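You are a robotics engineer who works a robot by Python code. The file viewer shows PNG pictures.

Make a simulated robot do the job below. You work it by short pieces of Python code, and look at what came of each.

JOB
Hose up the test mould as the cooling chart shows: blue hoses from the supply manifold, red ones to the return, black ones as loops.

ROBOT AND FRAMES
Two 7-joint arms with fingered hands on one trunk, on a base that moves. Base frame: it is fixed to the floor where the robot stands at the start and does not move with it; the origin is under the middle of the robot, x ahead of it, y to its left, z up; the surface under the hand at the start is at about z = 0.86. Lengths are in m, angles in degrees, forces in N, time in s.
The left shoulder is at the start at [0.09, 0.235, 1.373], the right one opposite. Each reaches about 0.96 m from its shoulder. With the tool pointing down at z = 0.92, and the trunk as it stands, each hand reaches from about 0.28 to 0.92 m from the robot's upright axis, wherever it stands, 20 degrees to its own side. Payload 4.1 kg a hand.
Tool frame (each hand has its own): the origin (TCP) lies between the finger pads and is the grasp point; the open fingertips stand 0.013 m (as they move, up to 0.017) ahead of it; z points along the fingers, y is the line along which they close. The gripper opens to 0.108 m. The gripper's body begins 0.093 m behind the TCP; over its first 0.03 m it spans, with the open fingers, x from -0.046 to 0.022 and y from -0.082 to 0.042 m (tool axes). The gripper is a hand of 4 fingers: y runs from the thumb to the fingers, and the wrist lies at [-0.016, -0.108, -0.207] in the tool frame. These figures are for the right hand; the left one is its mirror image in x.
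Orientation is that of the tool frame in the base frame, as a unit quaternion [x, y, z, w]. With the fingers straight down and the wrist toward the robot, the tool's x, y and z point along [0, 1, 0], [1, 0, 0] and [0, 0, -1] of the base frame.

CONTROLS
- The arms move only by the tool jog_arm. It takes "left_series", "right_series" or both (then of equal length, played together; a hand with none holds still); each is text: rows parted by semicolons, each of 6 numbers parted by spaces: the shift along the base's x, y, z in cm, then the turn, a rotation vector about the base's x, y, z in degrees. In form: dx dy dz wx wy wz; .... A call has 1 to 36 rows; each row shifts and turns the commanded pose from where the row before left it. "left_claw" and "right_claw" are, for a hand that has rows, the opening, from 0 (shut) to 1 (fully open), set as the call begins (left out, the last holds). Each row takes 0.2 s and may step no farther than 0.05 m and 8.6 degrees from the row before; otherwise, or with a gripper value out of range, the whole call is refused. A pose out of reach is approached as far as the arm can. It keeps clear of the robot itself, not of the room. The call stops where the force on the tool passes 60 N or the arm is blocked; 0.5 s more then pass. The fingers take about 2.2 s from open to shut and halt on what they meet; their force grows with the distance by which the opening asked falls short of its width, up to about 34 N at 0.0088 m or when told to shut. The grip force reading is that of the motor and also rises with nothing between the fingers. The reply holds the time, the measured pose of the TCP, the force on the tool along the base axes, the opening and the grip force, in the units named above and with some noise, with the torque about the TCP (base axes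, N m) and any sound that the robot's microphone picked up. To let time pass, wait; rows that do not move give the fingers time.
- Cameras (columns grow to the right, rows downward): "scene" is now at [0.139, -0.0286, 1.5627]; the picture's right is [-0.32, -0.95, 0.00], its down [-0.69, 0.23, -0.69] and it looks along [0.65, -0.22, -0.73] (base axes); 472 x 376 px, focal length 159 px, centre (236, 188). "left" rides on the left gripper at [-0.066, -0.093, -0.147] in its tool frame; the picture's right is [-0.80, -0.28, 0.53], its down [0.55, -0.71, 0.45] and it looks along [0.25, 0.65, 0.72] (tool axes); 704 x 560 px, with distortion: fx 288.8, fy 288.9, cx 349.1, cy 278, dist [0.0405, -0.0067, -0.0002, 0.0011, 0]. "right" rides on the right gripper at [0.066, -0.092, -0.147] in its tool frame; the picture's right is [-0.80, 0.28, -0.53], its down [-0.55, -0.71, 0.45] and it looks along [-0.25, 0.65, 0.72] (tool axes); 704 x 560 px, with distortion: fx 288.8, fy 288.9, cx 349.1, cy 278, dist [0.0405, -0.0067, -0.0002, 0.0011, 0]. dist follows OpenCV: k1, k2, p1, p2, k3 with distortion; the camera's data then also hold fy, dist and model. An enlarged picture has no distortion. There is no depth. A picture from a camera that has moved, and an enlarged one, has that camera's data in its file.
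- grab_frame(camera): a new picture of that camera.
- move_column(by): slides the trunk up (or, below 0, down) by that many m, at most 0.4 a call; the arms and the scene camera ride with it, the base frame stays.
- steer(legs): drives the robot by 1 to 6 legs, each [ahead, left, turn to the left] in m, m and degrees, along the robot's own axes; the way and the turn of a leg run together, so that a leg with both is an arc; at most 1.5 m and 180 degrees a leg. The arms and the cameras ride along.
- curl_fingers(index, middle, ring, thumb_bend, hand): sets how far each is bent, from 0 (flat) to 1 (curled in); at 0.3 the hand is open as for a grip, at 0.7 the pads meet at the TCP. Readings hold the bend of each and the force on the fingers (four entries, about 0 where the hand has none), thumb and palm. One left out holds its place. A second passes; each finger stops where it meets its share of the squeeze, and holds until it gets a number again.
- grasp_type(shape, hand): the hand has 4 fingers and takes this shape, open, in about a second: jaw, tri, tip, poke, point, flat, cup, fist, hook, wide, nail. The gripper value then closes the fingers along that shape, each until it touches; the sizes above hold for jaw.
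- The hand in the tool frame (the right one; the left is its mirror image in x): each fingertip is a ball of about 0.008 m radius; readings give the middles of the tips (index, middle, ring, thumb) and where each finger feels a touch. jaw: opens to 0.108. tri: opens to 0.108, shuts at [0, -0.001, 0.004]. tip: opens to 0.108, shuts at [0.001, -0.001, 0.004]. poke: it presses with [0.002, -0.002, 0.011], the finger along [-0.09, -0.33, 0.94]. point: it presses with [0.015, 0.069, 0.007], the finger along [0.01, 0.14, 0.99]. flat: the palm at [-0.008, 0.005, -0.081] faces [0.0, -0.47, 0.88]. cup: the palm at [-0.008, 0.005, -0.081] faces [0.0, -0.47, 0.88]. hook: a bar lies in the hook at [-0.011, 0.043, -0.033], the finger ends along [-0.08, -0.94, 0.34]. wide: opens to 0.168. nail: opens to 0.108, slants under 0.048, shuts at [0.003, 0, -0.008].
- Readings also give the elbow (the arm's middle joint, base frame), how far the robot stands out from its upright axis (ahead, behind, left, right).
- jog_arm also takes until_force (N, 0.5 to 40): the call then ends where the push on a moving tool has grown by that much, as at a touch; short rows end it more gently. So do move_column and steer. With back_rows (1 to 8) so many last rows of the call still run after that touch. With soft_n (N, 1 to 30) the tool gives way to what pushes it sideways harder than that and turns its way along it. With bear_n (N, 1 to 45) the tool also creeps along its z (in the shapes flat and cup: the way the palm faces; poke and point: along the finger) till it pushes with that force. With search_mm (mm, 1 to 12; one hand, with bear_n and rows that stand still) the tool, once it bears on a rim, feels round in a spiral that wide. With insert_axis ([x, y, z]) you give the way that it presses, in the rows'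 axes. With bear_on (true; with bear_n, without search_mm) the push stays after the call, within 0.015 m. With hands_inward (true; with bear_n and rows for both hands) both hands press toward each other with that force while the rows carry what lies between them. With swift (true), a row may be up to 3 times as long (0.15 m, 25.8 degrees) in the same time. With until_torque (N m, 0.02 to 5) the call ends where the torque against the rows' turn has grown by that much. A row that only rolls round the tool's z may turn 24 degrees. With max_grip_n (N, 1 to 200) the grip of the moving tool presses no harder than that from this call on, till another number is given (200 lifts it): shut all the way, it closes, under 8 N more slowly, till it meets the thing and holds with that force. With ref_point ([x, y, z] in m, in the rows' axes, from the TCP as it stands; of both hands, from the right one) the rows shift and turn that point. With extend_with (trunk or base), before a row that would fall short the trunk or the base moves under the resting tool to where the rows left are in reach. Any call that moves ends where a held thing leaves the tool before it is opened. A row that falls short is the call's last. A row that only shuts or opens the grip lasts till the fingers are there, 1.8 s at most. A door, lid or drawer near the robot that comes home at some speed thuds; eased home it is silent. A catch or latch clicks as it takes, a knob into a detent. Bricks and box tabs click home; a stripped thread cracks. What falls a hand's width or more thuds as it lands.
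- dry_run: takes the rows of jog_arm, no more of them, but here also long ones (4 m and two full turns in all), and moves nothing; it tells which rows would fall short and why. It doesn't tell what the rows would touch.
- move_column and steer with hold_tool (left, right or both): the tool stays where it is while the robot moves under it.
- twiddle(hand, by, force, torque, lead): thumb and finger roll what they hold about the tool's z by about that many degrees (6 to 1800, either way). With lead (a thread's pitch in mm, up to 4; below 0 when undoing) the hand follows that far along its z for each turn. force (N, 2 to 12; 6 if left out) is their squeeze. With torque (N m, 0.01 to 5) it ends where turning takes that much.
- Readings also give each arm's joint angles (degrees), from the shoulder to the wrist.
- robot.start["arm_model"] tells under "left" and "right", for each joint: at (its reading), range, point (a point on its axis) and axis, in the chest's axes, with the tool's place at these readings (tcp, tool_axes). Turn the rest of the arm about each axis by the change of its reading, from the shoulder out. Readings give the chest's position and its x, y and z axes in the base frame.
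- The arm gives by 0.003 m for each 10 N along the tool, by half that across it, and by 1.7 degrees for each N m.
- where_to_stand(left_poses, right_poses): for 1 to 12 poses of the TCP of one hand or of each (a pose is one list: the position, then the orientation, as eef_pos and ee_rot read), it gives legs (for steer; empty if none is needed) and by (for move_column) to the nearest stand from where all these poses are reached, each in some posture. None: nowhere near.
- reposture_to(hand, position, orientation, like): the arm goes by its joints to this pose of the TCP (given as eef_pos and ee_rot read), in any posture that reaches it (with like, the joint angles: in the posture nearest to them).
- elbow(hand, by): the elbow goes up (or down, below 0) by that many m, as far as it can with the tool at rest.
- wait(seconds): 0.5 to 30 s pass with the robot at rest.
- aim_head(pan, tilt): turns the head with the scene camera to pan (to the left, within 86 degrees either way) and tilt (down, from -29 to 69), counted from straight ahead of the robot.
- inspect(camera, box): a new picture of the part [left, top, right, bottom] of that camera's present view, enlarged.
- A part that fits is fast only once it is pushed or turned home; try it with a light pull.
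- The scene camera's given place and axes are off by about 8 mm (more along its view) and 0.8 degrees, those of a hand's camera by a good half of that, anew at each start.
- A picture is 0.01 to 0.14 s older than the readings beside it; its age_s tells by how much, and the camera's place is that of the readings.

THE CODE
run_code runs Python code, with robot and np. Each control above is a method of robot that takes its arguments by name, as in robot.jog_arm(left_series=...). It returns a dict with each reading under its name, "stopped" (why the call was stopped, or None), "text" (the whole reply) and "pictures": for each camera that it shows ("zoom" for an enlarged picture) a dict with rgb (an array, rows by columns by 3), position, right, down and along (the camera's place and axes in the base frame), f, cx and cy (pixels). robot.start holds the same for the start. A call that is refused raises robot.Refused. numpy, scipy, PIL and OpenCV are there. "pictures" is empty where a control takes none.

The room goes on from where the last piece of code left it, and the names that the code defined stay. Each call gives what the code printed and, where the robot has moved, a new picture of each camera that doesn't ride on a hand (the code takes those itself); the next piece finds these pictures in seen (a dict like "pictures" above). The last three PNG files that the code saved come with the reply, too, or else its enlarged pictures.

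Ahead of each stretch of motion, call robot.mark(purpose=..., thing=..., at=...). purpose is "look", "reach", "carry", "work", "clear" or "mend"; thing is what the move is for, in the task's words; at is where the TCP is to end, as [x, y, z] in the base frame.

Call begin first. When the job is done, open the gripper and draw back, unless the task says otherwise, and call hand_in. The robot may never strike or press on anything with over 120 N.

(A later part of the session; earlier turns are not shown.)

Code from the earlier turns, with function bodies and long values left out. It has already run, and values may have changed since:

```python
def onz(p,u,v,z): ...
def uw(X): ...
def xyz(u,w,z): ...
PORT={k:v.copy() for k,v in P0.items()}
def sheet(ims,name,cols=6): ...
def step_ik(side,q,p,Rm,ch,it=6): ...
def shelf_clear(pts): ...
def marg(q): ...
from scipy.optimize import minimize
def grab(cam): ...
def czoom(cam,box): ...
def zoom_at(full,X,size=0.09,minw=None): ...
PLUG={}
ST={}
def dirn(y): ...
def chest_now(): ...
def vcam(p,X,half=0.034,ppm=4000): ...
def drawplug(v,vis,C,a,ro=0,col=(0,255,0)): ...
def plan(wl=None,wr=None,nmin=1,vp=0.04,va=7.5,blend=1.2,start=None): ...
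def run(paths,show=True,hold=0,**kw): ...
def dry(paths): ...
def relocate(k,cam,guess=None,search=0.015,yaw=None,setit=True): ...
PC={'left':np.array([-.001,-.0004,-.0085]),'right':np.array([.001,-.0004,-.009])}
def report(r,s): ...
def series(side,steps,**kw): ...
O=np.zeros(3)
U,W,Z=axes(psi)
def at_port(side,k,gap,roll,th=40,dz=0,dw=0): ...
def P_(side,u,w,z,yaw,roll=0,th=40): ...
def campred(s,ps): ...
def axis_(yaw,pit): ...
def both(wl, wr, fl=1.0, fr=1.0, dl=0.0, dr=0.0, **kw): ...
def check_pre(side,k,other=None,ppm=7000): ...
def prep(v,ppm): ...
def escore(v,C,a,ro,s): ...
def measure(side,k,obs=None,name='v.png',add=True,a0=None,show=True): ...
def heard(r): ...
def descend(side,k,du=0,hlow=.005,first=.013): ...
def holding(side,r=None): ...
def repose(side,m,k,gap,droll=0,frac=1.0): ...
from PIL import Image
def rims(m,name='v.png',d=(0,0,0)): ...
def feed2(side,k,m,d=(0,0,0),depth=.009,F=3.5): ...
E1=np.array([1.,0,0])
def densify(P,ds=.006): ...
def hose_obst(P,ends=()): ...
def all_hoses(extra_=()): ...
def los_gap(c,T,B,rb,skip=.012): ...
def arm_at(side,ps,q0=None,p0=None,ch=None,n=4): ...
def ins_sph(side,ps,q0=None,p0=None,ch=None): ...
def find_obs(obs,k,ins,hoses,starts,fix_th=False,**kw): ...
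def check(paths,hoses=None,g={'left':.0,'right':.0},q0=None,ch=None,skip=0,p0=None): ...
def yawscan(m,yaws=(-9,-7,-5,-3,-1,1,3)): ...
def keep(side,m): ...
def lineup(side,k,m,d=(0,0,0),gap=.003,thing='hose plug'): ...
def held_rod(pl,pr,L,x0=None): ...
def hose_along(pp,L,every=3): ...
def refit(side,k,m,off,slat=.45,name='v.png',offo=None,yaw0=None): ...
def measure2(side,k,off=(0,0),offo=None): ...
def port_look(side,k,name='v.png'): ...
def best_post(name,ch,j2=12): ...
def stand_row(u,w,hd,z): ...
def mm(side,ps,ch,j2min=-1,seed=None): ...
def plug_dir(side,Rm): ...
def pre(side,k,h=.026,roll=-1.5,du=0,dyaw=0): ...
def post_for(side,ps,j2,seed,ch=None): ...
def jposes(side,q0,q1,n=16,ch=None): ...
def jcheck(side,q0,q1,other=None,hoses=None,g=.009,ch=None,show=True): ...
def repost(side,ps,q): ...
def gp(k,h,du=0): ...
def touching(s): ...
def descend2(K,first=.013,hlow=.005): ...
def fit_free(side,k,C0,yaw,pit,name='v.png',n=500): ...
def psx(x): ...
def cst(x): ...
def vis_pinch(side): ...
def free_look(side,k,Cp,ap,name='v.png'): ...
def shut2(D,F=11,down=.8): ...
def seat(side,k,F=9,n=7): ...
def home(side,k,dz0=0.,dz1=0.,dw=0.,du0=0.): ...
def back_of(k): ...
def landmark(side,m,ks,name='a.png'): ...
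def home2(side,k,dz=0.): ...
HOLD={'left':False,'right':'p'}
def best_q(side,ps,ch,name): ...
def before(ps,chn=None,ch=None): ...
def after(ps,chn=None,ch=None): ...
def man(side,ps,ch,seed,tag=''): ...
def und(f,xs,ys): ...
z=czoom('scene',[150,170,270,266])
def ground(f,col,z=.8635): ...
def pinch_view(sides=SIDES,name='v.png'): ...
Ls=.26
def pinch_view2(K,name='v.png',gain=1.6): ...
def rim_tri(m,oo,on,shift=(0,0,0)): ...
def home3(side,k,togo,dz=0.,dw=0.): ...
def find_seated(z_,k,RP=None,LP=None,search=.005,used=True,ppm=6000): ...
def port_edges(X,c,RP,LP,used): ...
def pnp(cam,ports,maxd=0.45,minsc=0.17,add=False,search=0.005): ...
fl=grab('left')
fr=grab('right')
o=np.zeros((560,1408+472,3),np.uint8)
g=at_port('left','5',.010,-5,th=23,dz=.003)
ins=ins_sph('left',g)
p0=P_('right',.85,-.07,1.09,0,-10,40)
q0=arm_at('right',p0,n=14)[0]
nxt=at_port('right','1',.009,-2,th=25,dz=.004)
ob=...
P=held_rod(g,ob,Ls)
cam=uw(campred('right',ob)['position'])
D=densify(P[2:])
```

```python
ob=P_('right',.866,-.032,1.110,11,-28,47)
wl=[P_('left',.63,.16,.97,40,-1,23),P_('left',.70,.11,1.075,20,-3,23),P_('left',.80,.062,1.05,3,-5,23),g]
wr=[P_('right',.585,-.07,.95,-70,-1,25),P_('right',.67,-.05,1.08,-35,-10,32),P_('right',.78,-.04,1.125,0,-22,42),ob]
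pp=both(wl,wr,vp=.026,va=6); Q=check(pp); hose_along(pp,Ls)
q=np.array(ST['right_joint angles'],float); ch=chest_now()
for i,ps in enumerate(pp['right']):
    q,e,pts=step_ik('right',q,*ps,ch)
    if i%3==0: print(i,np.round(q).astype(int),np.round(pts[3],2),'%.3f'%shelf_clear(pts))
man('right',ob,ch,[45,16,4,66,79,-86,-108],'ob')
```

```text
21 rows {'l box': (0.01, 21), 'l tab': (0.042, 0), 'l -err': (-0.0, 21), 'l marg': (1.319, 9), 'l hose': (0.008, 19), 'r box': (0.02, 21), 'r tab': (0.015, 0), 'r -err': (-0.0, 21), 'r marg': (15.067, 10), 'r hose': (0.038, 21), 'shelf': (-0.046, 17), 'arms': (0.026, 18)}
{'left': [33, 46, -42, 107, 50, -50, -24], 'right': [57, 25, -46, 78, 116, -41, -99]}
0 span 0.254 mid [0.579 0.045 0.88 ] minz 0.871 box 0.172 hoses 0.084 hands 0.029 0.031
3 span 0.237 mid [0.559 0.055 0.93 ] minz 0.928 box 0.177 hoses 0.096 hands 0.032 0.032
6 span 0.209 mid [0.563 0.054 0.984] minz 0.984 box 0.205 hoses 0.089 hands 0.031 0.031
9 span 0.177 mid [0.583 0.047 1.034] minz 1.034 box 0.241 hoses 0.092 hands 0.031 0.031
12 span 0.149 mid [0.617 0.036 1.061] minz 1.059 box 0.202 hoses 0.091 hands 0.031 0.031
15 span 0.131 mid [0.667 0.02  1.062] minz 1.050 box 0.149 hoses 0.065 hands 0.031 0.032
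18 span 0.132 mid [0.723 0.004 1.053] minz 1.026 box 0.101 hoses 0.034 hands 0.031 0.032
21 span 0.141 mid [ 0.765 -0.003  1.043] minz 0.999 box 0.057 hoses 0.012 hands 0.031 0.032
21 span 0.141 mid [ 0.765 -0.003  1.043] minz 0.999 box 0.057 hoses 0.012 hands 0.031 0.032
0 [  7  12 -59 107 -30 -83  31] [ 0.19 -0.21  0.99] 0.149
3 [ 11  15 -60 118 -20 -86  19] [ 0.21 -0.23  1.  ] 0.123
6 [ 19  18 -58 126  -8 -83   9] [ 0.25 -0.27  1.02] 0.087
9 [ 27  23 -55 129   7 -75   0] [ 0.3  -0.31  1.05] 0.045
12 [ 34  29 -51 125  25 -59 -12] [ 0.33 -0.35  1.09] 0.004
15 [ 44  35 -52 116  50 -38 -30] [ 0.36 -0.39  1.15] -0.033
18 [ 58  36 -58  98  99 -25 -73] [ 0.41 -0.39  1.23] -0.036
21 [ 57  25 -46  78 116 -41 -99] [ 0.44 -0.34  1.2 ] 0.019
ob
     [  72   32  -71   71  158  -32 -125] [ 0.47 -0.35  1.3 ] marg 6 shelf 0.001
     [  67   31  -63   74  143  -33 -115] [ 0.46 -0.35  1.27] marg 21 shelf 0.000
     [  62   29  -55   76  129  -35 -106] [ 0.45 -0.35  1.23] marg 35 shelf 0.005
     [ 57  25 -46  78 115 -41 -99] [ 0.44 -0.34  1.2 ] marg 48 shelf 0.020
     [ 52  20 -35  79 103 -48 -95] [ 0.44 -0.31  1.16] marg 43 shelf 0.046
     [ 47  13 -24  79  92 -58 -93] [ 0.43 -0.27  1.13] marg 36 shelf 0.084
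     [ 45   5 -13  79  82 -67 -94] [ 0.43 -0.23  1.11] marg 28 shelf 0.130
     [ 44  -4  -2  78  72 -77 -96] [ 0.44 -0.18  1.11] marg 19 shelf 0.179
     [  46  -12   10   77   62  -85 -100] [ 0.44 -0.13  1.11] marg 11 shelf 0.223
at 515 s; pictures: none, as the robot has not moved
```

```python
Lm=P_('left',.765,.085,1.075,20,-3,23); Rm_=P_('right',.675,-.06,1.09,-60,-3,29)
wl=[P_('left',.655,.125,.97,42,-1,23),P_('left',.71,.095,1.05,30,-2,23),Lm]; wr=[P_('right',.60,-.085,.95,-80,-1,25),Rm_]
pp=both(wl,wr,vp=.024,va=6); Q=check(pp); hose_along(pp,Ls)
qO=post_for('right',ob,13,[47,13,-24,79,92,-58,-93])
J=jcheck('right',Q['right'],qO,other=ins_sph('left',Lm,Q['left'],Lm),g=0)
hose_along({'left':[Lm]*len(J),'right':[j[0] for j in J]},Ls,4)
wl2=[P_('left',.835,.06,1.045,3,-5,23),g]
pp2=plan(wl2,None,vp=.02,va=6,start={'left':Lm}); check(pp2,q0={'left':Q['left'],'right':qO},p0={'right':ob}); hose_along({'left':pp2['left'],'right':[ob]*len(pp2['left'])},Ls); dry(pp)
```

```text
13 rows {'l box': (0.057, 5), 'l tab': (0.042, 0), 'l -err': (-0.0, 13), 'l marg': (7.518, 8), 'l hose': (0.025, 6), 'r box': (0.197, 13), 'r tab': (0.015, 0), 'r -err': (-0.0, 13), 'r marg': (17.456, 13), 'r hose': (0.088, 9), 'shelf': (0.125, 12), 'arms': (0.052, 10)}
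{'left': [25, 42, -35, 131, 27, -79, 5], 'right': [32, 9, -50, 123, -2, -98, 4]}
0 span 0.254 mid [0.579 0.045 0.88 ] minz 0.871 box 0.172 hoses 0.084 hands 0.029 0.031
3 span 0.228 mid [0.564 0.042 0.918] minz 0.916 box 0.198 hoses 0.083 hands 0.031 0.030
6 span 0.200 mid [0.573 0.041 0.97 ] minz 0.968 box 0.232 hoses 0.064 hands 0.030 0.030
9 span 0.176 mid [0.596 0.045 1.021] minz 1.020 box 0.214 hoses 0.071 hands 0.029 0.029
12 span 0.169 mid [0.636 0.053 1.058] minz 1.057 box 0.165 hoses 0.084 hands 0.029 0.031
13 span 0.169 mid [0.642 0.054 1.062] minz 1.061 box 0.158 hoses 0.086 hands 0.029 0.031
q [ 32   9 -50 123  -2 -98   4] -> [ 48  13 -25  79  92 -57 -93] box 0.013 hose 0.004 other 0.013 shelf 0.083 [15 12 11 16]
   pinch path [[0.675, -0.06, 1.09], [0.701, -0.055, 1.067], [0.725, -0.049, 1.048], [0.746, -0.043, 1.036], [0.767, -0.036, 1.032], [0.789, -0.029, 1.037], [0.812, -0.025, 1.052], [0.838, -0.025, 1.077], [0.866, -0.032, 1.11]]
0 span 0.169 mid [0.642 0.054 1.062] minz 1.061 box 0.158 hoses 0.086 hands 0.029 0.031
4 span 0.141 mid [0.65  0.043 1.049] minz 1.042 box 0.158 hoses 0.075 hands 0.029 0.031
8 span 0.127 mid [0.665 0.024 1.043] minz 1.029 box 0.156 hoses 0.041 hands 0.031 0.031
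12 span 0.121 mid [0.692 0.002 1.043] minz 1.039 box 0.112 hoses 0.024 hands 0.032 0.031
16 span 0.158 mid [ 0.744 -0.018  1.072] minz 1.069 box 0.057 hoses 0.050 hands 0.028 0.031
16 span 0.158 mid [ 0.744 -0.018  1.072] minz 1.069 box 0.057 hoses 0.050 hands 0.028 0.031
9 rows {'l box': (0.01, 9), 'l tab': (0.146, 9), 'l -err': (-0.0, 9), 'l marg': (13.046, 0), 'l hose': (0.01, 7), 'arms': (0.019, 5)}
{'left': [31, 43, -38, 107, 50, -53, -27]}
0 span 0.158 mid [ 0.744 -0.018  1.072] minz 1.069 box 0.057 hoses 0.050 hands 0.028 0.031
3 span 0.131 mid [ 0.748 -0.019  1.066] minz 1.055 box 0.057 hoses 0.051 hands 0.030 0.031
6 span 0.123 mid [ 0.756 -0.009  1.056] minz 1.029 box 0.057 hoses 0.029 hands 0.031 0.032
9 span 0.141 mid [ 0.765 -0.003  1.043] minz 0.999 box 0.057 hoses 0.012 hands 0.031 0.032
9 span 0.141 mid [ 0.765 -0.003  1.043] minz 0.999 box 0.057 hoses 0.012 hands 0.031 0.032
['every row is in reach']
at 515 s; pictures: scene
```

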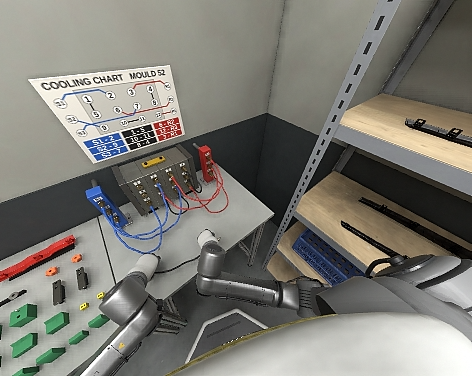

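```python
wl=[P_('left',.655,.125,.97,42,-1,23),P_('left',.715,.095,1.055,28,-2,23),P_('left',.785,.08,1.075,12,-4,23),P_('left',.838,.061,1.045,2,-5,23),g]
for mid in ([P_('right',.675,-.06,1.09,-60,-3,29),P_('right',.80,-.055,1.13,-25,-15,40)],
            [P_('right',.69,-.06,1.09,-65,-8,32),P_('right',.81,-.055,1.135,-35,-24,46)],
            [P_('right',.70,-.06,1.09,-65,-15,38),P_('right',.82,-.05,1.135,-30,-30,50)]):
    wr=[P_('right',.60,-.085,.95,-80,-1,25)]+mid+[ob]
    pp=both(wl,wr,vp=.024,va=6,fr=.9); Q=check(pp)
hose_along(pp,Ls)
```

```text
25 rows {'l box': (0.01, 25), 'l tab': (0.042, 0), 'l -err': (-0.0, 25), 'l marg': (7.344, 11), 'l hose': (0.011, 23), 'r box': (0.02, 25), 'r tab': (0.015, 0), 'r -err': (-0.0, 25), 'r marg': (18.273, 10), 'r hose': (0.038, 25), 'shelf': (-0.003, 22), 'arms': (0.027, 22)}
{'left': [31, 43, -39, 107, 50, -53, -27], 'right': [55, 23, -42, 78, 111, -43, -97]}
26 rows {'l box': (0.01, 26), 'l tab': (0.042, 0), 'l -err': (-0.0, 26), 'l marg': (7.375, 12), 'l hose': (0.011, 24), 'r box': (0.02, 26), 'r tab': (0.015, 0), 'r -err': (-0.0, 26), 'r marg': (21.461, 10), 'r hose': (0.038, 26), 'shelf': (-0.033, 23), 'arms': (0.028, 23)}
{'left': [31, 43, -39, 107, 50, -53, -27], 'right': [86, 31, -114, 77, 56, 37, -7]}
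26 rows {'l box': (0.01, 26), 'l tab': (0.042, 0), 'l -err': (-0.0, 26), 'l marg': (7.375, 12), 'l hose': (0.011, 24), 'r box': (0.02, 26), 'r tab': (0.015, 0), 'r -err': (-0.0, 26), 'r marg': (24.41, 5), 'r hose': (0.038, 26), 'shelf': (-0.028, 23), 'arms': (0.028, 22)}
{'left': [31, 43, -39, 107, 50, -53, -27], 'right': [76, 32, -99, 73, 30, 32, 9]}
0 span 0.254 mid [0.579 0.045 0.88 ] minz 0.871 box 0.172 hoses 0.084 hands 0.029 0.031
3 span 0.233 mid [0.565 0.042 0.916] minz 0.916 box 0.190 hoses 0.080 hands 0.032 0.031
6 span 0.204 mid [0.57  0.035 0.958] minz 0.957 box 0.215 hoses 0.075 hands 0.030 0.029
9 span 0.182 mid [0.591 0.028 1.001] minz 0.996 box 0.238 hoses 0.062 hands 0.030 0.028
12 span 0.163 mid [0.619 0.02  1.044] minz 1.034 box 0.208 hoses 0.070 hands 0.030 0.025
15 span 0.151 mid [0.664 0.008 1.067] minz 1.057 box 0.153 hoses 0.078 hands 0.031 0.024
18 span 0.144 mid [0.712 0.    1.082] minz 1.067 box 0.104 hoses 0.075 hands 0.032 0.025
21 span 0.130 mid [0.735 0.003 1.07 ] minz 1.048 box 0.084 hoses 0.052 hands 0.032 0.030
24 span 0.135 mid [ 0.757 -0.     1.05 ] minz 1.013 box 0.065 hoses 0.022 hands 0.031 0.032
26 span 0.141 mid [ 0.765 -0.003  1.043] minz 0.999 box 0.057 hoses 0.012 hands 0.031 0.032
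at 515 s; pictures: none, as the robot has not moved
```

```python
def rsim(wr,q0=None,p0=None):
    path=plan(None,wr,vp=.024,va=6,start={'right':p0} if p0 else None)['right']; q=np.array(ST['right_joint angles'] if q0 is None else q0,float); s=9; mg=99
    for ps in path: q,e,pts=step_ik('right',q,*ps,ch); s=min(s,shelf_clear(pts)); mg=min(mg,marg(q))
    return round(s,3),round(mg),np.round(q).astype(int).tolist()
w0=P_('right',.60,-.085,.95,-80,-1,25)
for m1 in [(.675,-.06,1.09,-60,-3,29),(.68,-.05,1.09,-65,3,22),(.69,-.045,1.09,-70,5,20)]:
  for m2 in [(.80,-.055,1.13,-25,-15,40),(.80,-.05,1.13,-20,-5,32),(.81,-.05,1.135,-25,-5,28),(.81,-.05,1.135,-10,-10,30),(.82,-.045,1.135,-30,-10,28)]:
    print(m1[3:],m2[3:],rsim([w0,P_('right',*m1),P_('right',*m2),ob]))
```

```text
(-60, -3, 29) (-25, -15, 40) (np.float64(-0.003), 18, [55, 23, -42, 78, 111, -43, -97])
(-60, -3, 29) (-20, -5, 32) (np.float64(0.048), 18, [49, 16, -29, 79, 96, -54, -94])
(-60, -3, 29) (-25, -5, 28) (np.float64(0.06), 18, [48, 14, -27, 79, 94, -55, -94])
(-60, -3, 29) (-10, -10, 30) (np.float64(0.044), 18, [48, 14, -27, 79, 94, -55, -94])
(-60, -3, 29) (-30, -10, 28) (np.float64(0.051), 18, [49, 16, -30, 79, 97, -53, -94])
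(-65, 3, 22) (-25, -15, 40) (np.float64(0.016), 10, [52, 21, -38, 79, 105, -47, -96])
(-65, 3, 22) (-20, -5, 32) (np.float64(0.069), 10, [48, 13, -25, 79, 92, -57, -93])
(-65, 3, 22) (-25, -5, 28) (np.float64(0.079), 10, [47, 12, -23, 79, 91, -59, -93])
(-65, 3, 22) (-10, -10, 30) (np.float64(0.072), 10, [47, 11, -22, 79, 89, -60, -93])
(-65, 3, 22) (-30, -10, 28) (np.float64(0.068), 10, [48, 14, -26, 79, 94, -56, -93])
(-70, 5, 20) (-25, -15, 40) (np.float64(0.019), 8, [52, 21, -37, 79, 104, -47, -95])
(-70, 5, 20) (-20, -5, 32) (np.float64(0.075), 8, [47, 12, -24, 79, 91, -58, -93])
(-70, 5, 20) (-25, -5, 28) (np.float64(0.085), 8, [47, 11, -22, 79, 90, -60, -93])
(-70, 5, 20) (-10, -10, 30) (np.float64(0.079), 8, [46, 10, -20, 79, 88, -61, -93])
(-70, 5, 20) (-30, -10, 28) (np.float64(0.073), 8, [48, 13, -25, 79, 93, -57, -93])
at 515 s; pictures: none, as the robot has not moved
```

```python
wr=[w0,P_('right',.675,-.06,1.09,-60,-2,28),P_('right',.805,-.05,1.13,-18,-6,31),ob]
pp=both(wl,wr,vp=.024,va=6,fr=.9); Q=check(pp); hose_along(pp,Ls,4); dry(pp)
robot.mark(purpose='carry',thing='black hose (1-5) to port 5',at=[float(x) for x in g[0]])
r=series('right',[O,O]); report(r,'right'); report(r,'left')
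```

```text
26 rows {'l box': (0.01, 26), 'l tab': (0.042, 0), 'l -err': (-0.0, 26), 'l marg': (7.375, 12), 'l hose': (0.011, 24), 'r box': (0.02, 26), 'r tab': (0.015, 0), 'r -err': (-0.0, 26), 'r marg': (17.253, 11), 'r hose': (0.038, 26), 'shelf': (0.053, 22), 'arms': (0.025, 21)}
{'left': [31, 43, -39, 107, 50, -53, -27], 'right': [48, 15, -28, 79, 95, -55, -94]}
0 span 0.254 mid [0.579 0.045 0.88 ] minz 0.871 box 0.172 hoses 0.084 hands 0.029 0.031
4 span 0.225 mid [0.564 0.04  0.931] minz 0.931 box 0.198 hoses 0.083 hands 0.031 0.030
8 span 0.190 mid [0.577 0.035 0.994] minz 0.987 box 0.230 hoses 0.064 hands 0.030 0.029
12 span 0.165 mid [0.607 0.029 1.055] minz 1.038 box 0.216 hoses 0.070 hands 0.030 0.029
16 span 0.145 mid [0.662 0.017 1.079] minz 1.064 box 0.164 hoses 0.080 hands 0.031 0.030
20 span 0.133 mid [0.717 0.007 1.079] minz 1.057 box 0.109 hoses 0.064 hands 0.032 0.031
24 span 0.135 mid [ 0.756 -0.     1.05 ] minz 1.013 box 0.068 hoses 0.022 hands 0.031 0.032
26 span 0.141 mid [ 0.765 -0.003  1.043] minz 0.999 box 0.057 hoses 0.012 hands 0.031 0.032
['every row is in reach']
t 515.2 F [-0.3  1.   1.8] gap 0.01 grip 5.4 ff 2.6 3.1 tipz [10.4  9.4] sep 23.5 touch(u,w,z) [[-5.9, -1.5, -2.6], [6.7, -0.1, -1.2]] 
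t 515.2 F [ 0.1 -0.2 -0.6] gap 0.005 grip 4.8 ff 4.0 4.0 tipz [36.8 39.4] sep 20.9 touch(u,w,z) [[-2.6, 2.9, -1.3], [6.3, -2.7, -2.4]]
at 515 s; pictures: scene
```

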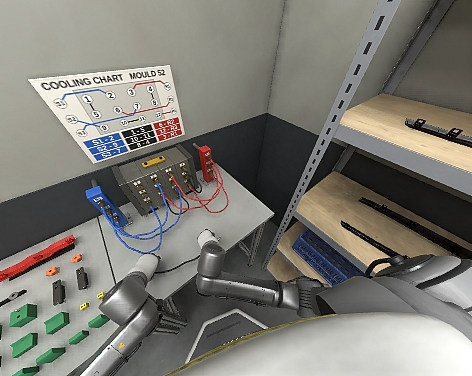

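```python
r=run(pp,hold=2); print(heard(r)); report(r,'left'); report(r,'right')
if holding('left') and holding('right') and not r['stopped']: m=measure('left','5',show=False); rims(m)
else: pinch_view()
```

```text
t 516.3 stopped stopped in row 4 (right hand): the held thing left the tool; the commanded pose is now the measured one ["left joints allow a turn about the tool's z of: [210.0, -50.0]", "right joints allow a turn about the tool's z of: [60.0, -230.0]", 'stopped in row 4 (right hand): the held thing left the tool; the commanded pose is now the measured one']
  left uwz [0.6336 0.1575 0.9101] F [-0.1 -1.  -0.5] gap 0.005 grip 4.6 q [ -2  35 -50 131 -16 -79  25] elb [0.39  0.496 1.035]
  right uwz [ 0.5865 -0.0896  0.8951] F [ 0.2  0.2 -0.2] gap 0.0 grip 4.2 q [  8  12 -58 112 -27 -85  26] elb [ 0.198 -0.21   0.988]
[]
t 516.3 F [-0.1 -1.  -0.5] gap 0.005 grip 4.6 ff 4.0 4.1 tipz [55.6 56.5] sep 21.0 touch(u,w,z) [[-3.3, 2.5, -0.7], [4.9, -4.3, -1.4]] stopped in row 4 (right hand): the held thing left the tool; the commanded pose is now the measured one
t 516.3 F [ 0.2  0.2 -0.2] gap 0.0 grip 4.2 ff 0.0 0.0 tipz [41.  42.5] sep 13.9 touch(u,w,z) [None, None] stopped in row 4 (right hand): the held thing left the tool; the commanded pose is now the measured one
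at 516 s; pictures: scene, v.png
```

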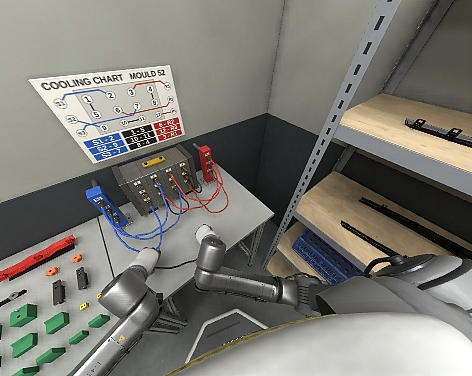

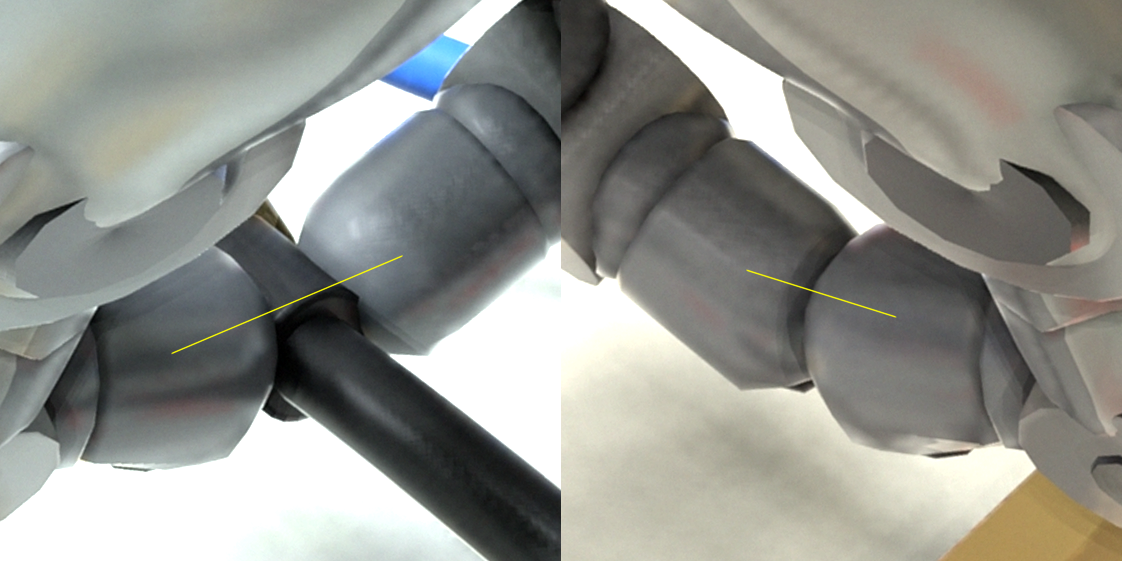

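```python
HOLD['right']=False
for cam in ('scene','right','left'): relocate('H8R',cam,search=.03,setit=False)
fr=grab('right'); fl=grab('left'); z=czoom('scene',[140,215,240,295]); o=np.zeros((560,1408+472,3),np.uint8); o[:,:704]=fl['rgb']; o[:,704:1408]=fr['rgb']; o[:376,1408:]=z['rgb']; Image.fromarray(o).save('v.png')
```

```text
H8R scene None None 0
H8R right [ 0.5798 -0.1011  0.8674] -77.38416386098444 0.63
Traceback (most recent call last):
  File "code309", line 2, in <module>
    for cam in ('scene','right','left'): relocate('H8R',cam,search=.03,setit=False)
                                         ~~~~~~~~^^^^^^^^^^^^^^^^^^^^^^^^^^^^^^^^^^
  File "code33", line 5, in relocate
    z_=zoom_at(grab(cam),X0); C,y,sc,vis=find_plug(z_,X0,PLUG[k][1] if yaw is None else yaw,search)
                                         ~~~~~~~~~^^^^^^^^^^^^^^^^^^^^^^^^^^^^^^^^^^^^^^^^^^^^^^^^^
  File "code22", line 19, in find_plug
    v=vcam(p,X,0.034,ppm); im=v['rgb']; N=im.shape[0]//2
  File "code22", line 3, in vcam
    d=X-p['position']; D=np.linalg.norm(d); d=d/D; e1=np.cross(d,Z); e1/=np.linalg.norm(e1); e2=np.cross(d,e1)
        ~^^^^^^^^^^^^
TypeError: 'NoneType' object is not subscriptable
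at 516 s; pictures: 2645_zoom.png, 2647_zoom.png
```

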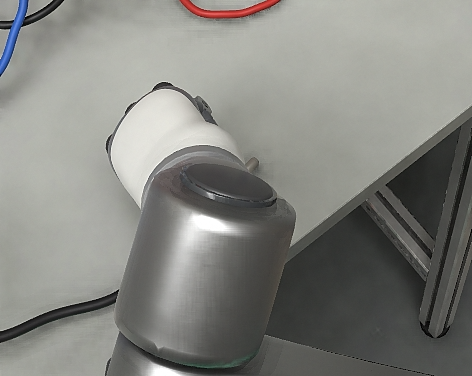

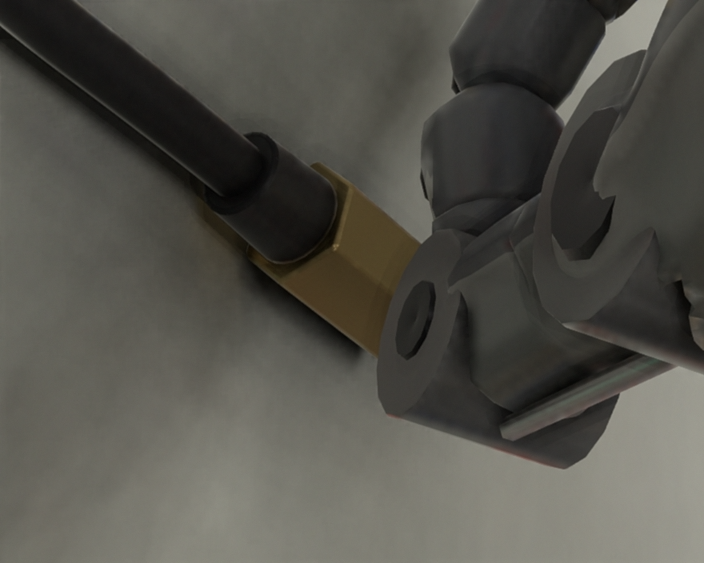

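```python
X0=xyz(.5798,-.1011,.8674); z_=zoom_at(grab('right'),X0,size=.1); v=vcam(z_,X0-dirn(-85)*.008,.036,9000); prep(v,9000)
res=[]
for yw in (-92,-88,-84,-80,-76):
    def ps(x): a=axis_(yw,0); return X0+U*x[0]/1000+W*x[1]/1000,a,x[2]*8
    o=min((minimize(lambda x:-escore(v,*ps(x),.3),np.array([0,0,r0]),method='Nelder-Mead',options=dict(initial_simplex=np.vstack([[0,0,r0],[0,0,r0]+np.diag([1,1,1.])]),maxfev=200,xatol=.03,fatol=.02)) for r0 in (0.,3.,-3.)),key=lambda o:o.fun); res.append((o.fun,yw,ps(o.x))); print(yw,round(-o.fun,1),np.round(o.x,1))
ims=[]
for f_0,yw,(C,a,ro) in sorted(res,key=lambda t:t[0])[:1]+[res[1]]:
    vis=np.clip(v['rgb']*2.2,0,255).astype(np.uint8); drawplug(v,vis,C,a,ro); ims.append(vis); print(yw,uw(C))
sheet(ims,'v.png',2)
zs=zoom_at(grab('scene'),X0,size=.1); print(uw(onz(zs,255*zs['rgb'].shape[1]/472,160,.8674)) if False else '')
```

```text
-92 12.6 [ 1.7  1.9 -0.2]
-88 23.7 [-1.   7.7  5.2]
-84 22.8 [-0.2  1.8 -1.6]
-80 34.2 [ 0.  -0.4 -1.2]
-76 33.2 [-0.3  2.3  1.6]
-80 [ 0.5798 -0.1015  0.8674]
-88 [ 0.5788 -0.0934  0.8674]
at 516 s; pictures: v.png
```

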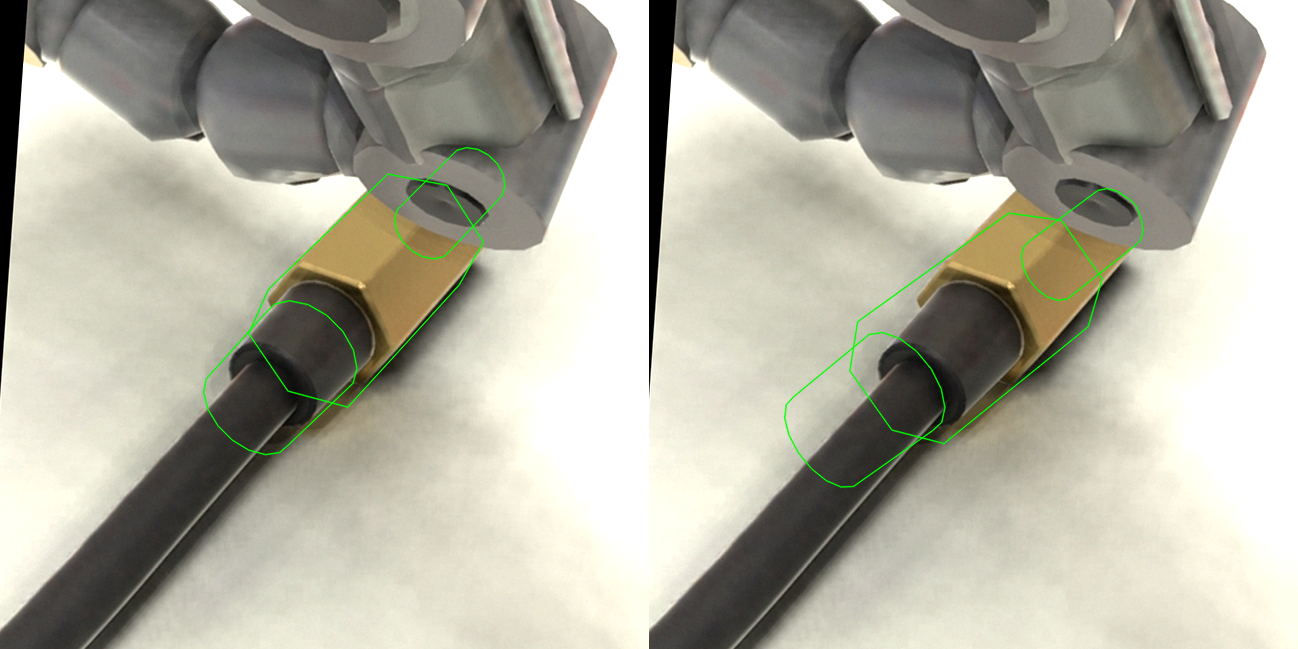

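```python
PLUG['H8R']=[xyz(.5806,-.106,.8674),-79.]
robot.mark(purpose='mend',thing='black hose (1-5), right plug picked up again',at=[float(x) for x in pre('right','H8R',h=.009)[0]])
pp=plan(None,[pre('right','H8R',h=.023)],vp=.008,va=3); check(pp,g={'left':0,'right':.009})
r=run(pp,hold=1,right_claw=.19,max_grip_n=11,show=False); report(r,'right'); ims=check_pre('right','H8R'); sheet(ims,'v.png',1)
```

```text
5 rows {'r box': (0.268, 0), 'r tab': (0.027, 5), 'r -err': (-0.0, 5), 'r marg': (29.793, 0), 'r hose': (0.102, 0), 'shelf': (0.13, 5), 'arms': (0.073, 0)}
{'right': [7, 15, -60, 112, -25, -80, 25]}
t 517.7 F [0.  0.6 0. ] gap 0.0214 grip 0.1 ff 0.1 0.1 tipz [21.5 23. ] sep 36.9 touch(u,w,z) [None, None] 
H8R right None None 0
[ 1.2087 -2.2299 22.0594]
at 518 s; pictures: scene, v.png
```

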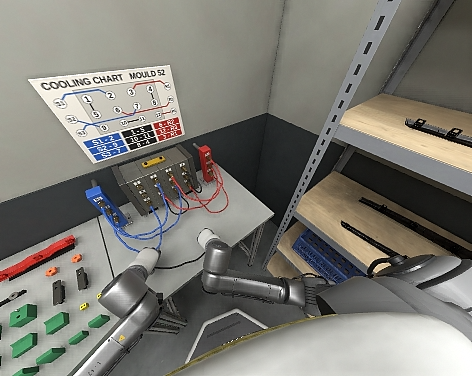

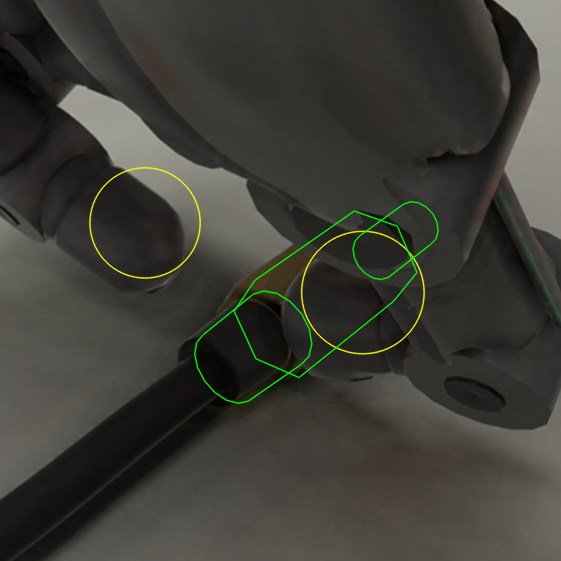

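```python
descend('right','H8R'); pinch_view2({'right':'H8R'},gain=2.4)
```

```text
t 519.2 F [-0.4  0.4  0.4] gap 0.0208 grip 0.0 ff 0.7 0.0 tipz [ 8.2 10.4] sep 36.9 touch(u,w,z) [[-1.7, -1.8, -8.3], None] stopped in row 5 (right hand): the force on the tool changed by as much as was asked; the commanded pose now lies on the row's line, as far along as the tool got
right tips mid: ahead of model rim 4.2 left 0.8 up 9.1
at 519 s; pictures: scene, v.png
```

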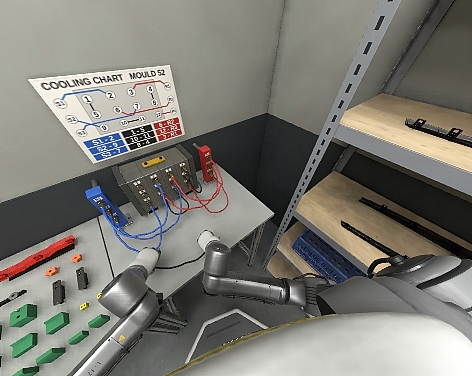

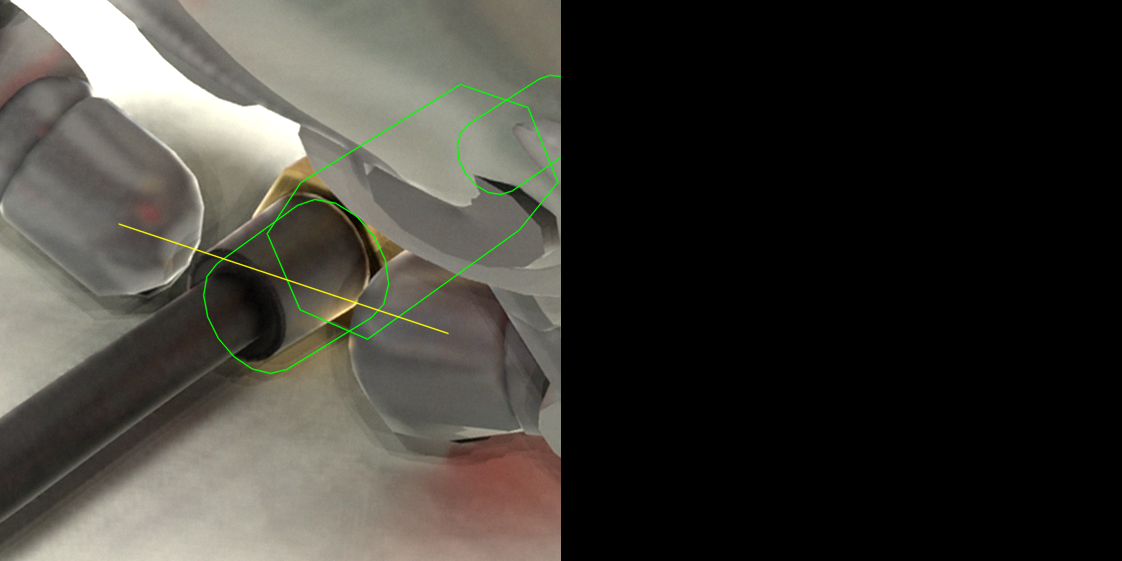

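```python
shut2({'right':('H8R',.8,2.2)},down=.7); pinch_view()
```

```text
t 520.5 F [0.8 0.4 3. ] gap 0.0077 grip 8.7 ff 7.4 6.7 tipz [8.4 9.9] sep 22.7 touch(u,w,z) [[-4.5, -1.9, -1.3], [6.6, -0.8, -2.8]] 
holding True
at 520 s; pictures: scene, v.png
```

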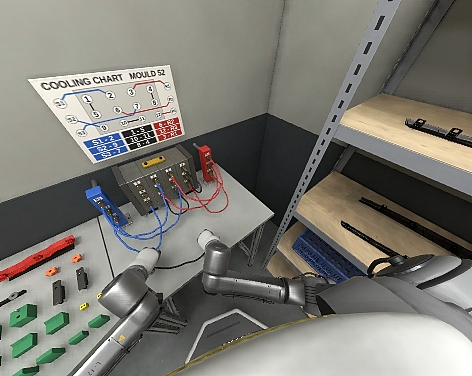

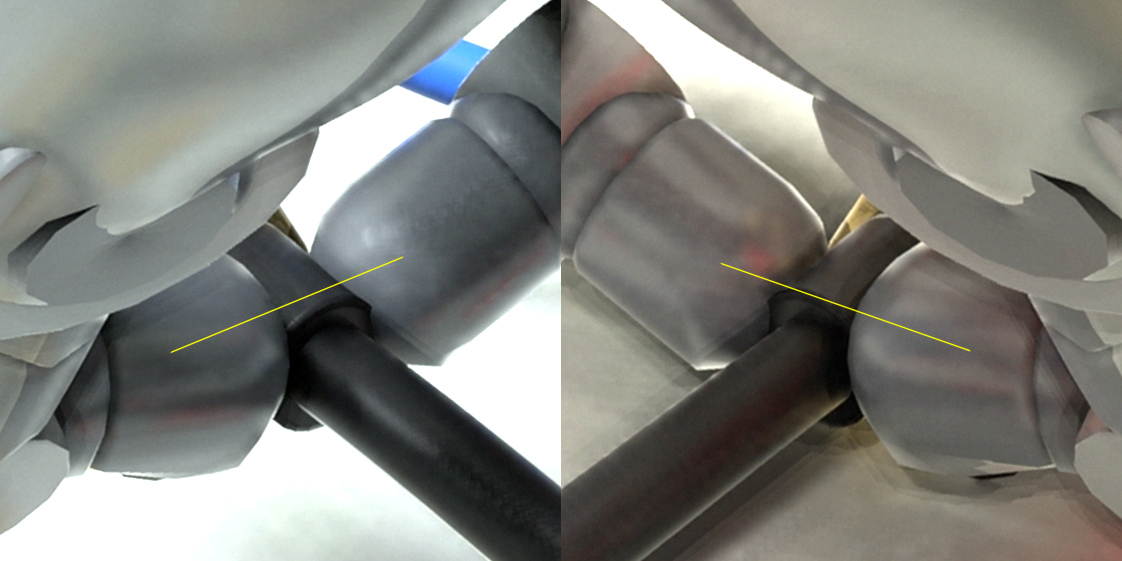

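```python
wl=[P_('left',.66,.125,.975,42,-1,23),P_('left',.715,.095,1.055,28,-2,23),P_('left',.785,.08,1.075,12,-4,23),P_('left',.838,.061,1.045,2,-5,23),g]
wr=[P_('right',.59,-.083,.94,-76,-1,25),P_('right',.675,-.06,1.09,-60,-2,28),P_('right',.805,-.05,1.13,-18,-6,31),ob]
pp=both(wl,wr,vp=.022,va=6,fr=.9); pp={s:[p[0]]*2+p for s,p in pp.items()}; Q=check(pp)
robot.mark(purpose='carry',thing='black hose (1-5) to port 5',at=[float(x) for x in g[0]])
r=run(pp,hold=2); print(heard(r)); report(r,'left'); report(r,'right')
if holding('left') and holding('right') and not r['stopped']: m=measure('left','5',show=False); rims(m)
else: pinch_view()
```

```text
29 rows {'l box': (0.01, 29), 'l tab': (0.061, 2), 'l -err': (-0.0, 29), 'l marg': (7.133, 13), 'l hose': (0.012, 27), 'r box': (0.02, 29), 'r tab': (0.014, 2), 'r -err': (-0.0, 29), 'r marg': (17.075, 14), 'r hose': (0.038, 29), 'shelf': (0.049, 25), 'arms': (0.025, 25)}
{'left': [31, 43, -38, 107, 49, -54, -27], 'right': [48, 16, -28, 80, 96, -54, -93]}
t 527.4 stopped None ["left joints allow a turn about the tool's z of: [120.0, -90.0]", "right joints allow a turn about the tool's z of: [70.0, -360.0]"]
  left uwz [0.8562 0.0549 0.9894] F [ 0.3  0.7 -0.2] gap 0.0023 grip 4.7 q [ 30  43 -37 108  49 -54 -26] elb [0.586 0.455 1.128]
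  right uwz [ 0.872  -0.0281  1.1046] F [ 0.5 -0.5  0.7] gap 0.0035 grip 5.4 q [ 48  17 -30  81  96 -53 -92] elb [ 0.43  -0.296  1.139]
[]
t 527.4 F [ 0.2  0.4 -0.1] gap 0.0023 grip 4.7 ff 5.3 5.3 tipz [135.7 134.8] sep 21.0 touch(u,w,z) [[0.7, 4.1, -2.7], [2.5, -6.7, -1.6]] 
t 527.4 F [ 0.4  0.1 -0.3] gap 0.0035 grip 5.4 ff 5.3 5.7 tipz [252.1 241.9] sep 22.2 touch(u,w,z) [[0.8, -5.7, -3.7], [0.1, 4.8, 2.8]] 
ports ['1'] 0.1 ['1', '2', '3', '5', '6', '7', '9', '10'] 0.8 | in hand [-0.7 -1.3 -4.   0.7 -1.5] score 51 | tip-port [-12.5  -1.2  -4.2] yaw -0.8 pitch -1.4 | pinch vs reading [-1.5 -3.2 -0.5]
at 527 s; pictures: scene, v.png
```

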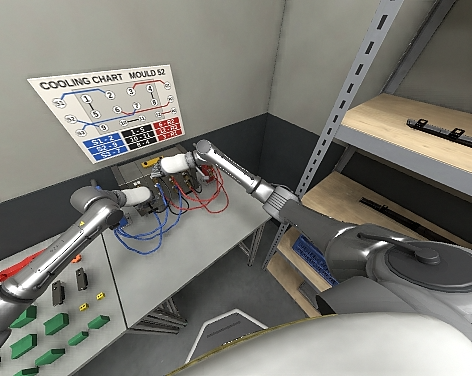

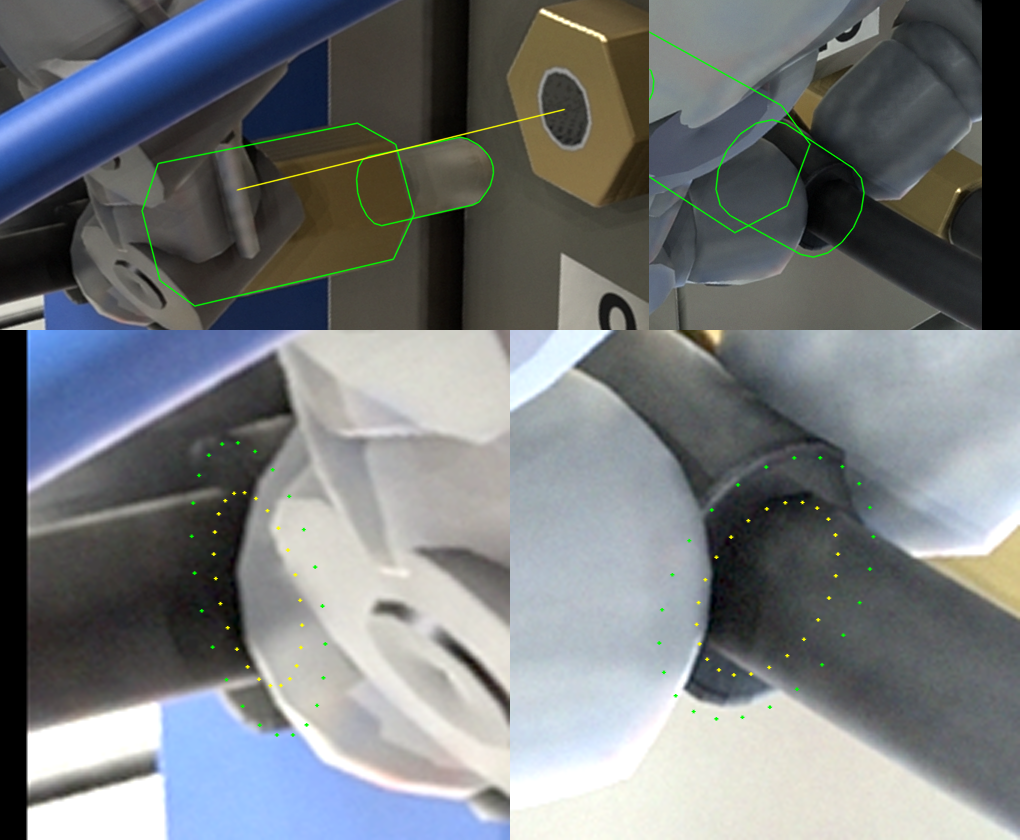

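```python
m2=refit('left','5',m,(2,-13),offo=-14); yawscan(m2,(-8,-6,-4,-2,0,2,4)); keep('left',m2)
gq=repose('left',m2,'5',.003); check(plan([gq],None))
lineup('left','5',m2,thing='black hose plug'); m=measure2('left','5'); landmark('left',m,['9','10','6'],'a.png')
```

```text
fit in hand [-1.1 -1.4 -3.8  2.  -1.5] score 52 | tip-port [-12.9  -2.2  -3.8] yaw -2.1 pitch -1.3
[(-8, np.float64(47.6)), (-6, np.float64(49.1)), (-4, np.float64(49.9)), (-2, np.float64(51.9)), (0, np.float64(52.0)), (2, np.float64(50.3)), (4, np.float64(47.1))]
1 rows {'l box': (0.001, 1), 'l tab': (0.144, 0), 'l -err': (-0.0, 1), 'l marg': (36.446, 0), 'l hose': (0.014, 0), 'arms': (0.033, 1)}
{'left': [30, 42, -37, 107, 46, -54, -25]}
t 528.5 F [ 0.1 -0.5 -0.2] gap 0.0023 grip 4.7 ff 5.2 5.3 tipz [138.5 137.6] sep 21.0 touch(u,w,z) [[1.0, 4.4, -2.5], [1.5, -6.8, -1.4]] 
ports ['1'] 0.2 ['1', '2', '3', '5', '6', '7', '9', '10'] 0.8 | pinch vs reading [-0.5 -3.5 -0.6]
slide (np.float64(-1.0), np.float64(-0.5))
fit in hand [-1.9 -2.  -3.6  1.8 -1.1] score 40 | tip-port [-3.3 -1.2  0.3] yaw -0.2 pitch 0.3
at 529 s; pictures: scene, v.png, a.png
```

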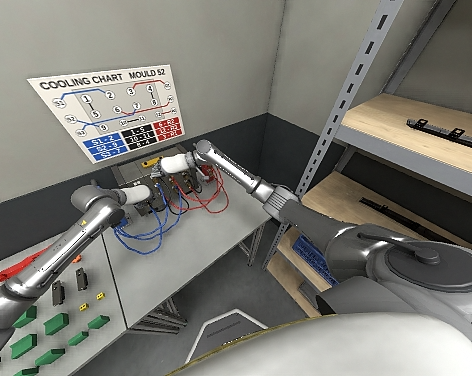

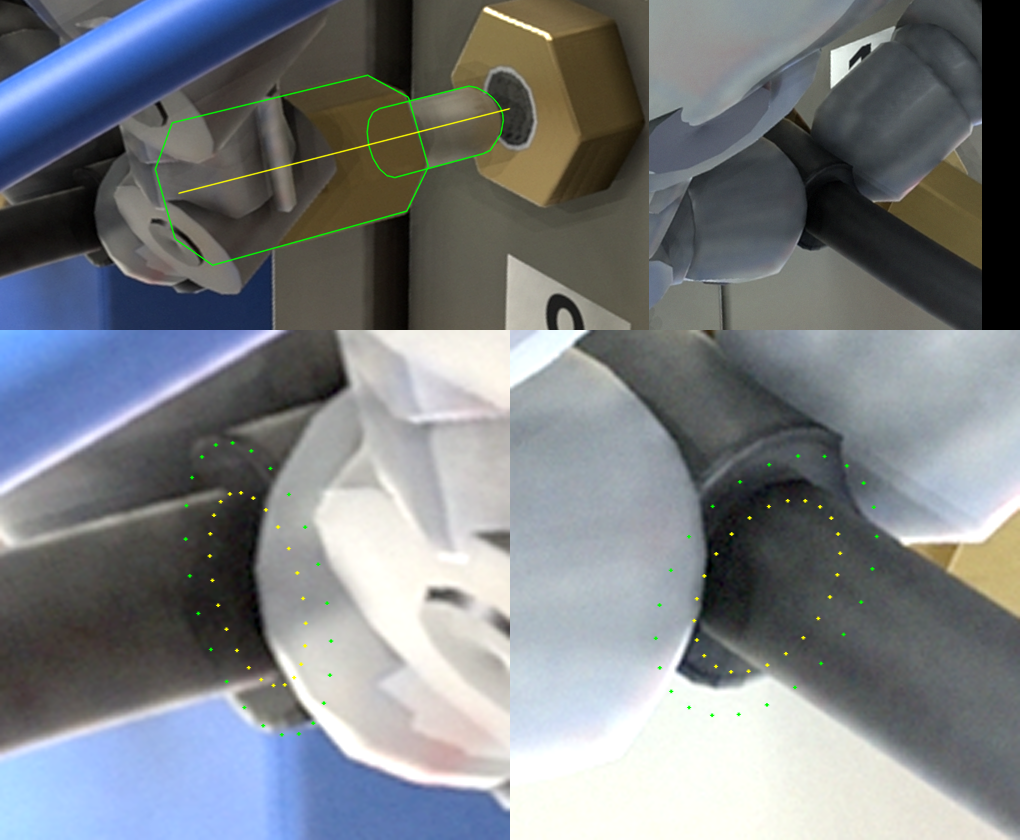

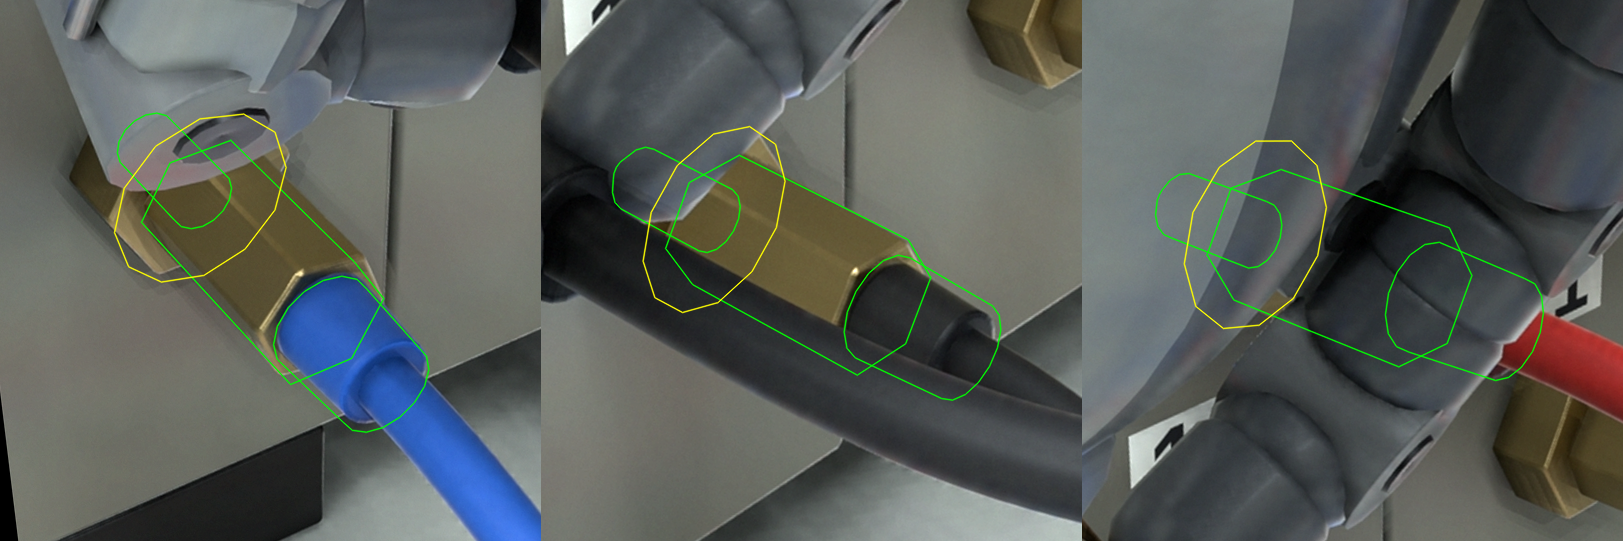

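```python
r,dep=feed2('left','5',m,(0,.15,0))
if dep>.004: seat('left','5')
port_look('left','5')
```

```text
t 530.6 F [-0.2  0.8 -0.3] gap 0.0025 grip 8.0 ff 7.4 8.2 tipz [138.6 137.7] sep 21.0 touch(u,w,z) [[0.8, 4.0, -1.8], [3.7, -5.3, -2.5]] stopped in row 7 (left hand): the force on the tool changed by as much as was asked; the commanded pose now lies on the row's line, as far along as the tool got
depth mm 7.2 []
t 532.6 F [-2.7  1.6 -1.1] gap 0.0025 grip 11.0 ff 10.4 12.5 tipz [138.9 138.2] sep 20.8 touch(u,w,z) [[2.4, 3.8, -2.7], [5.5, -5.4, -1.4]] stopped in row 7 (left hand): the force on the tool changed by as much as was asked; the commanded pose now lies on the row's line, as far along as the tool got
[] pinch-port [-36.9   1.7   5. ]
at 533 s; pictures: scene, v.png
```

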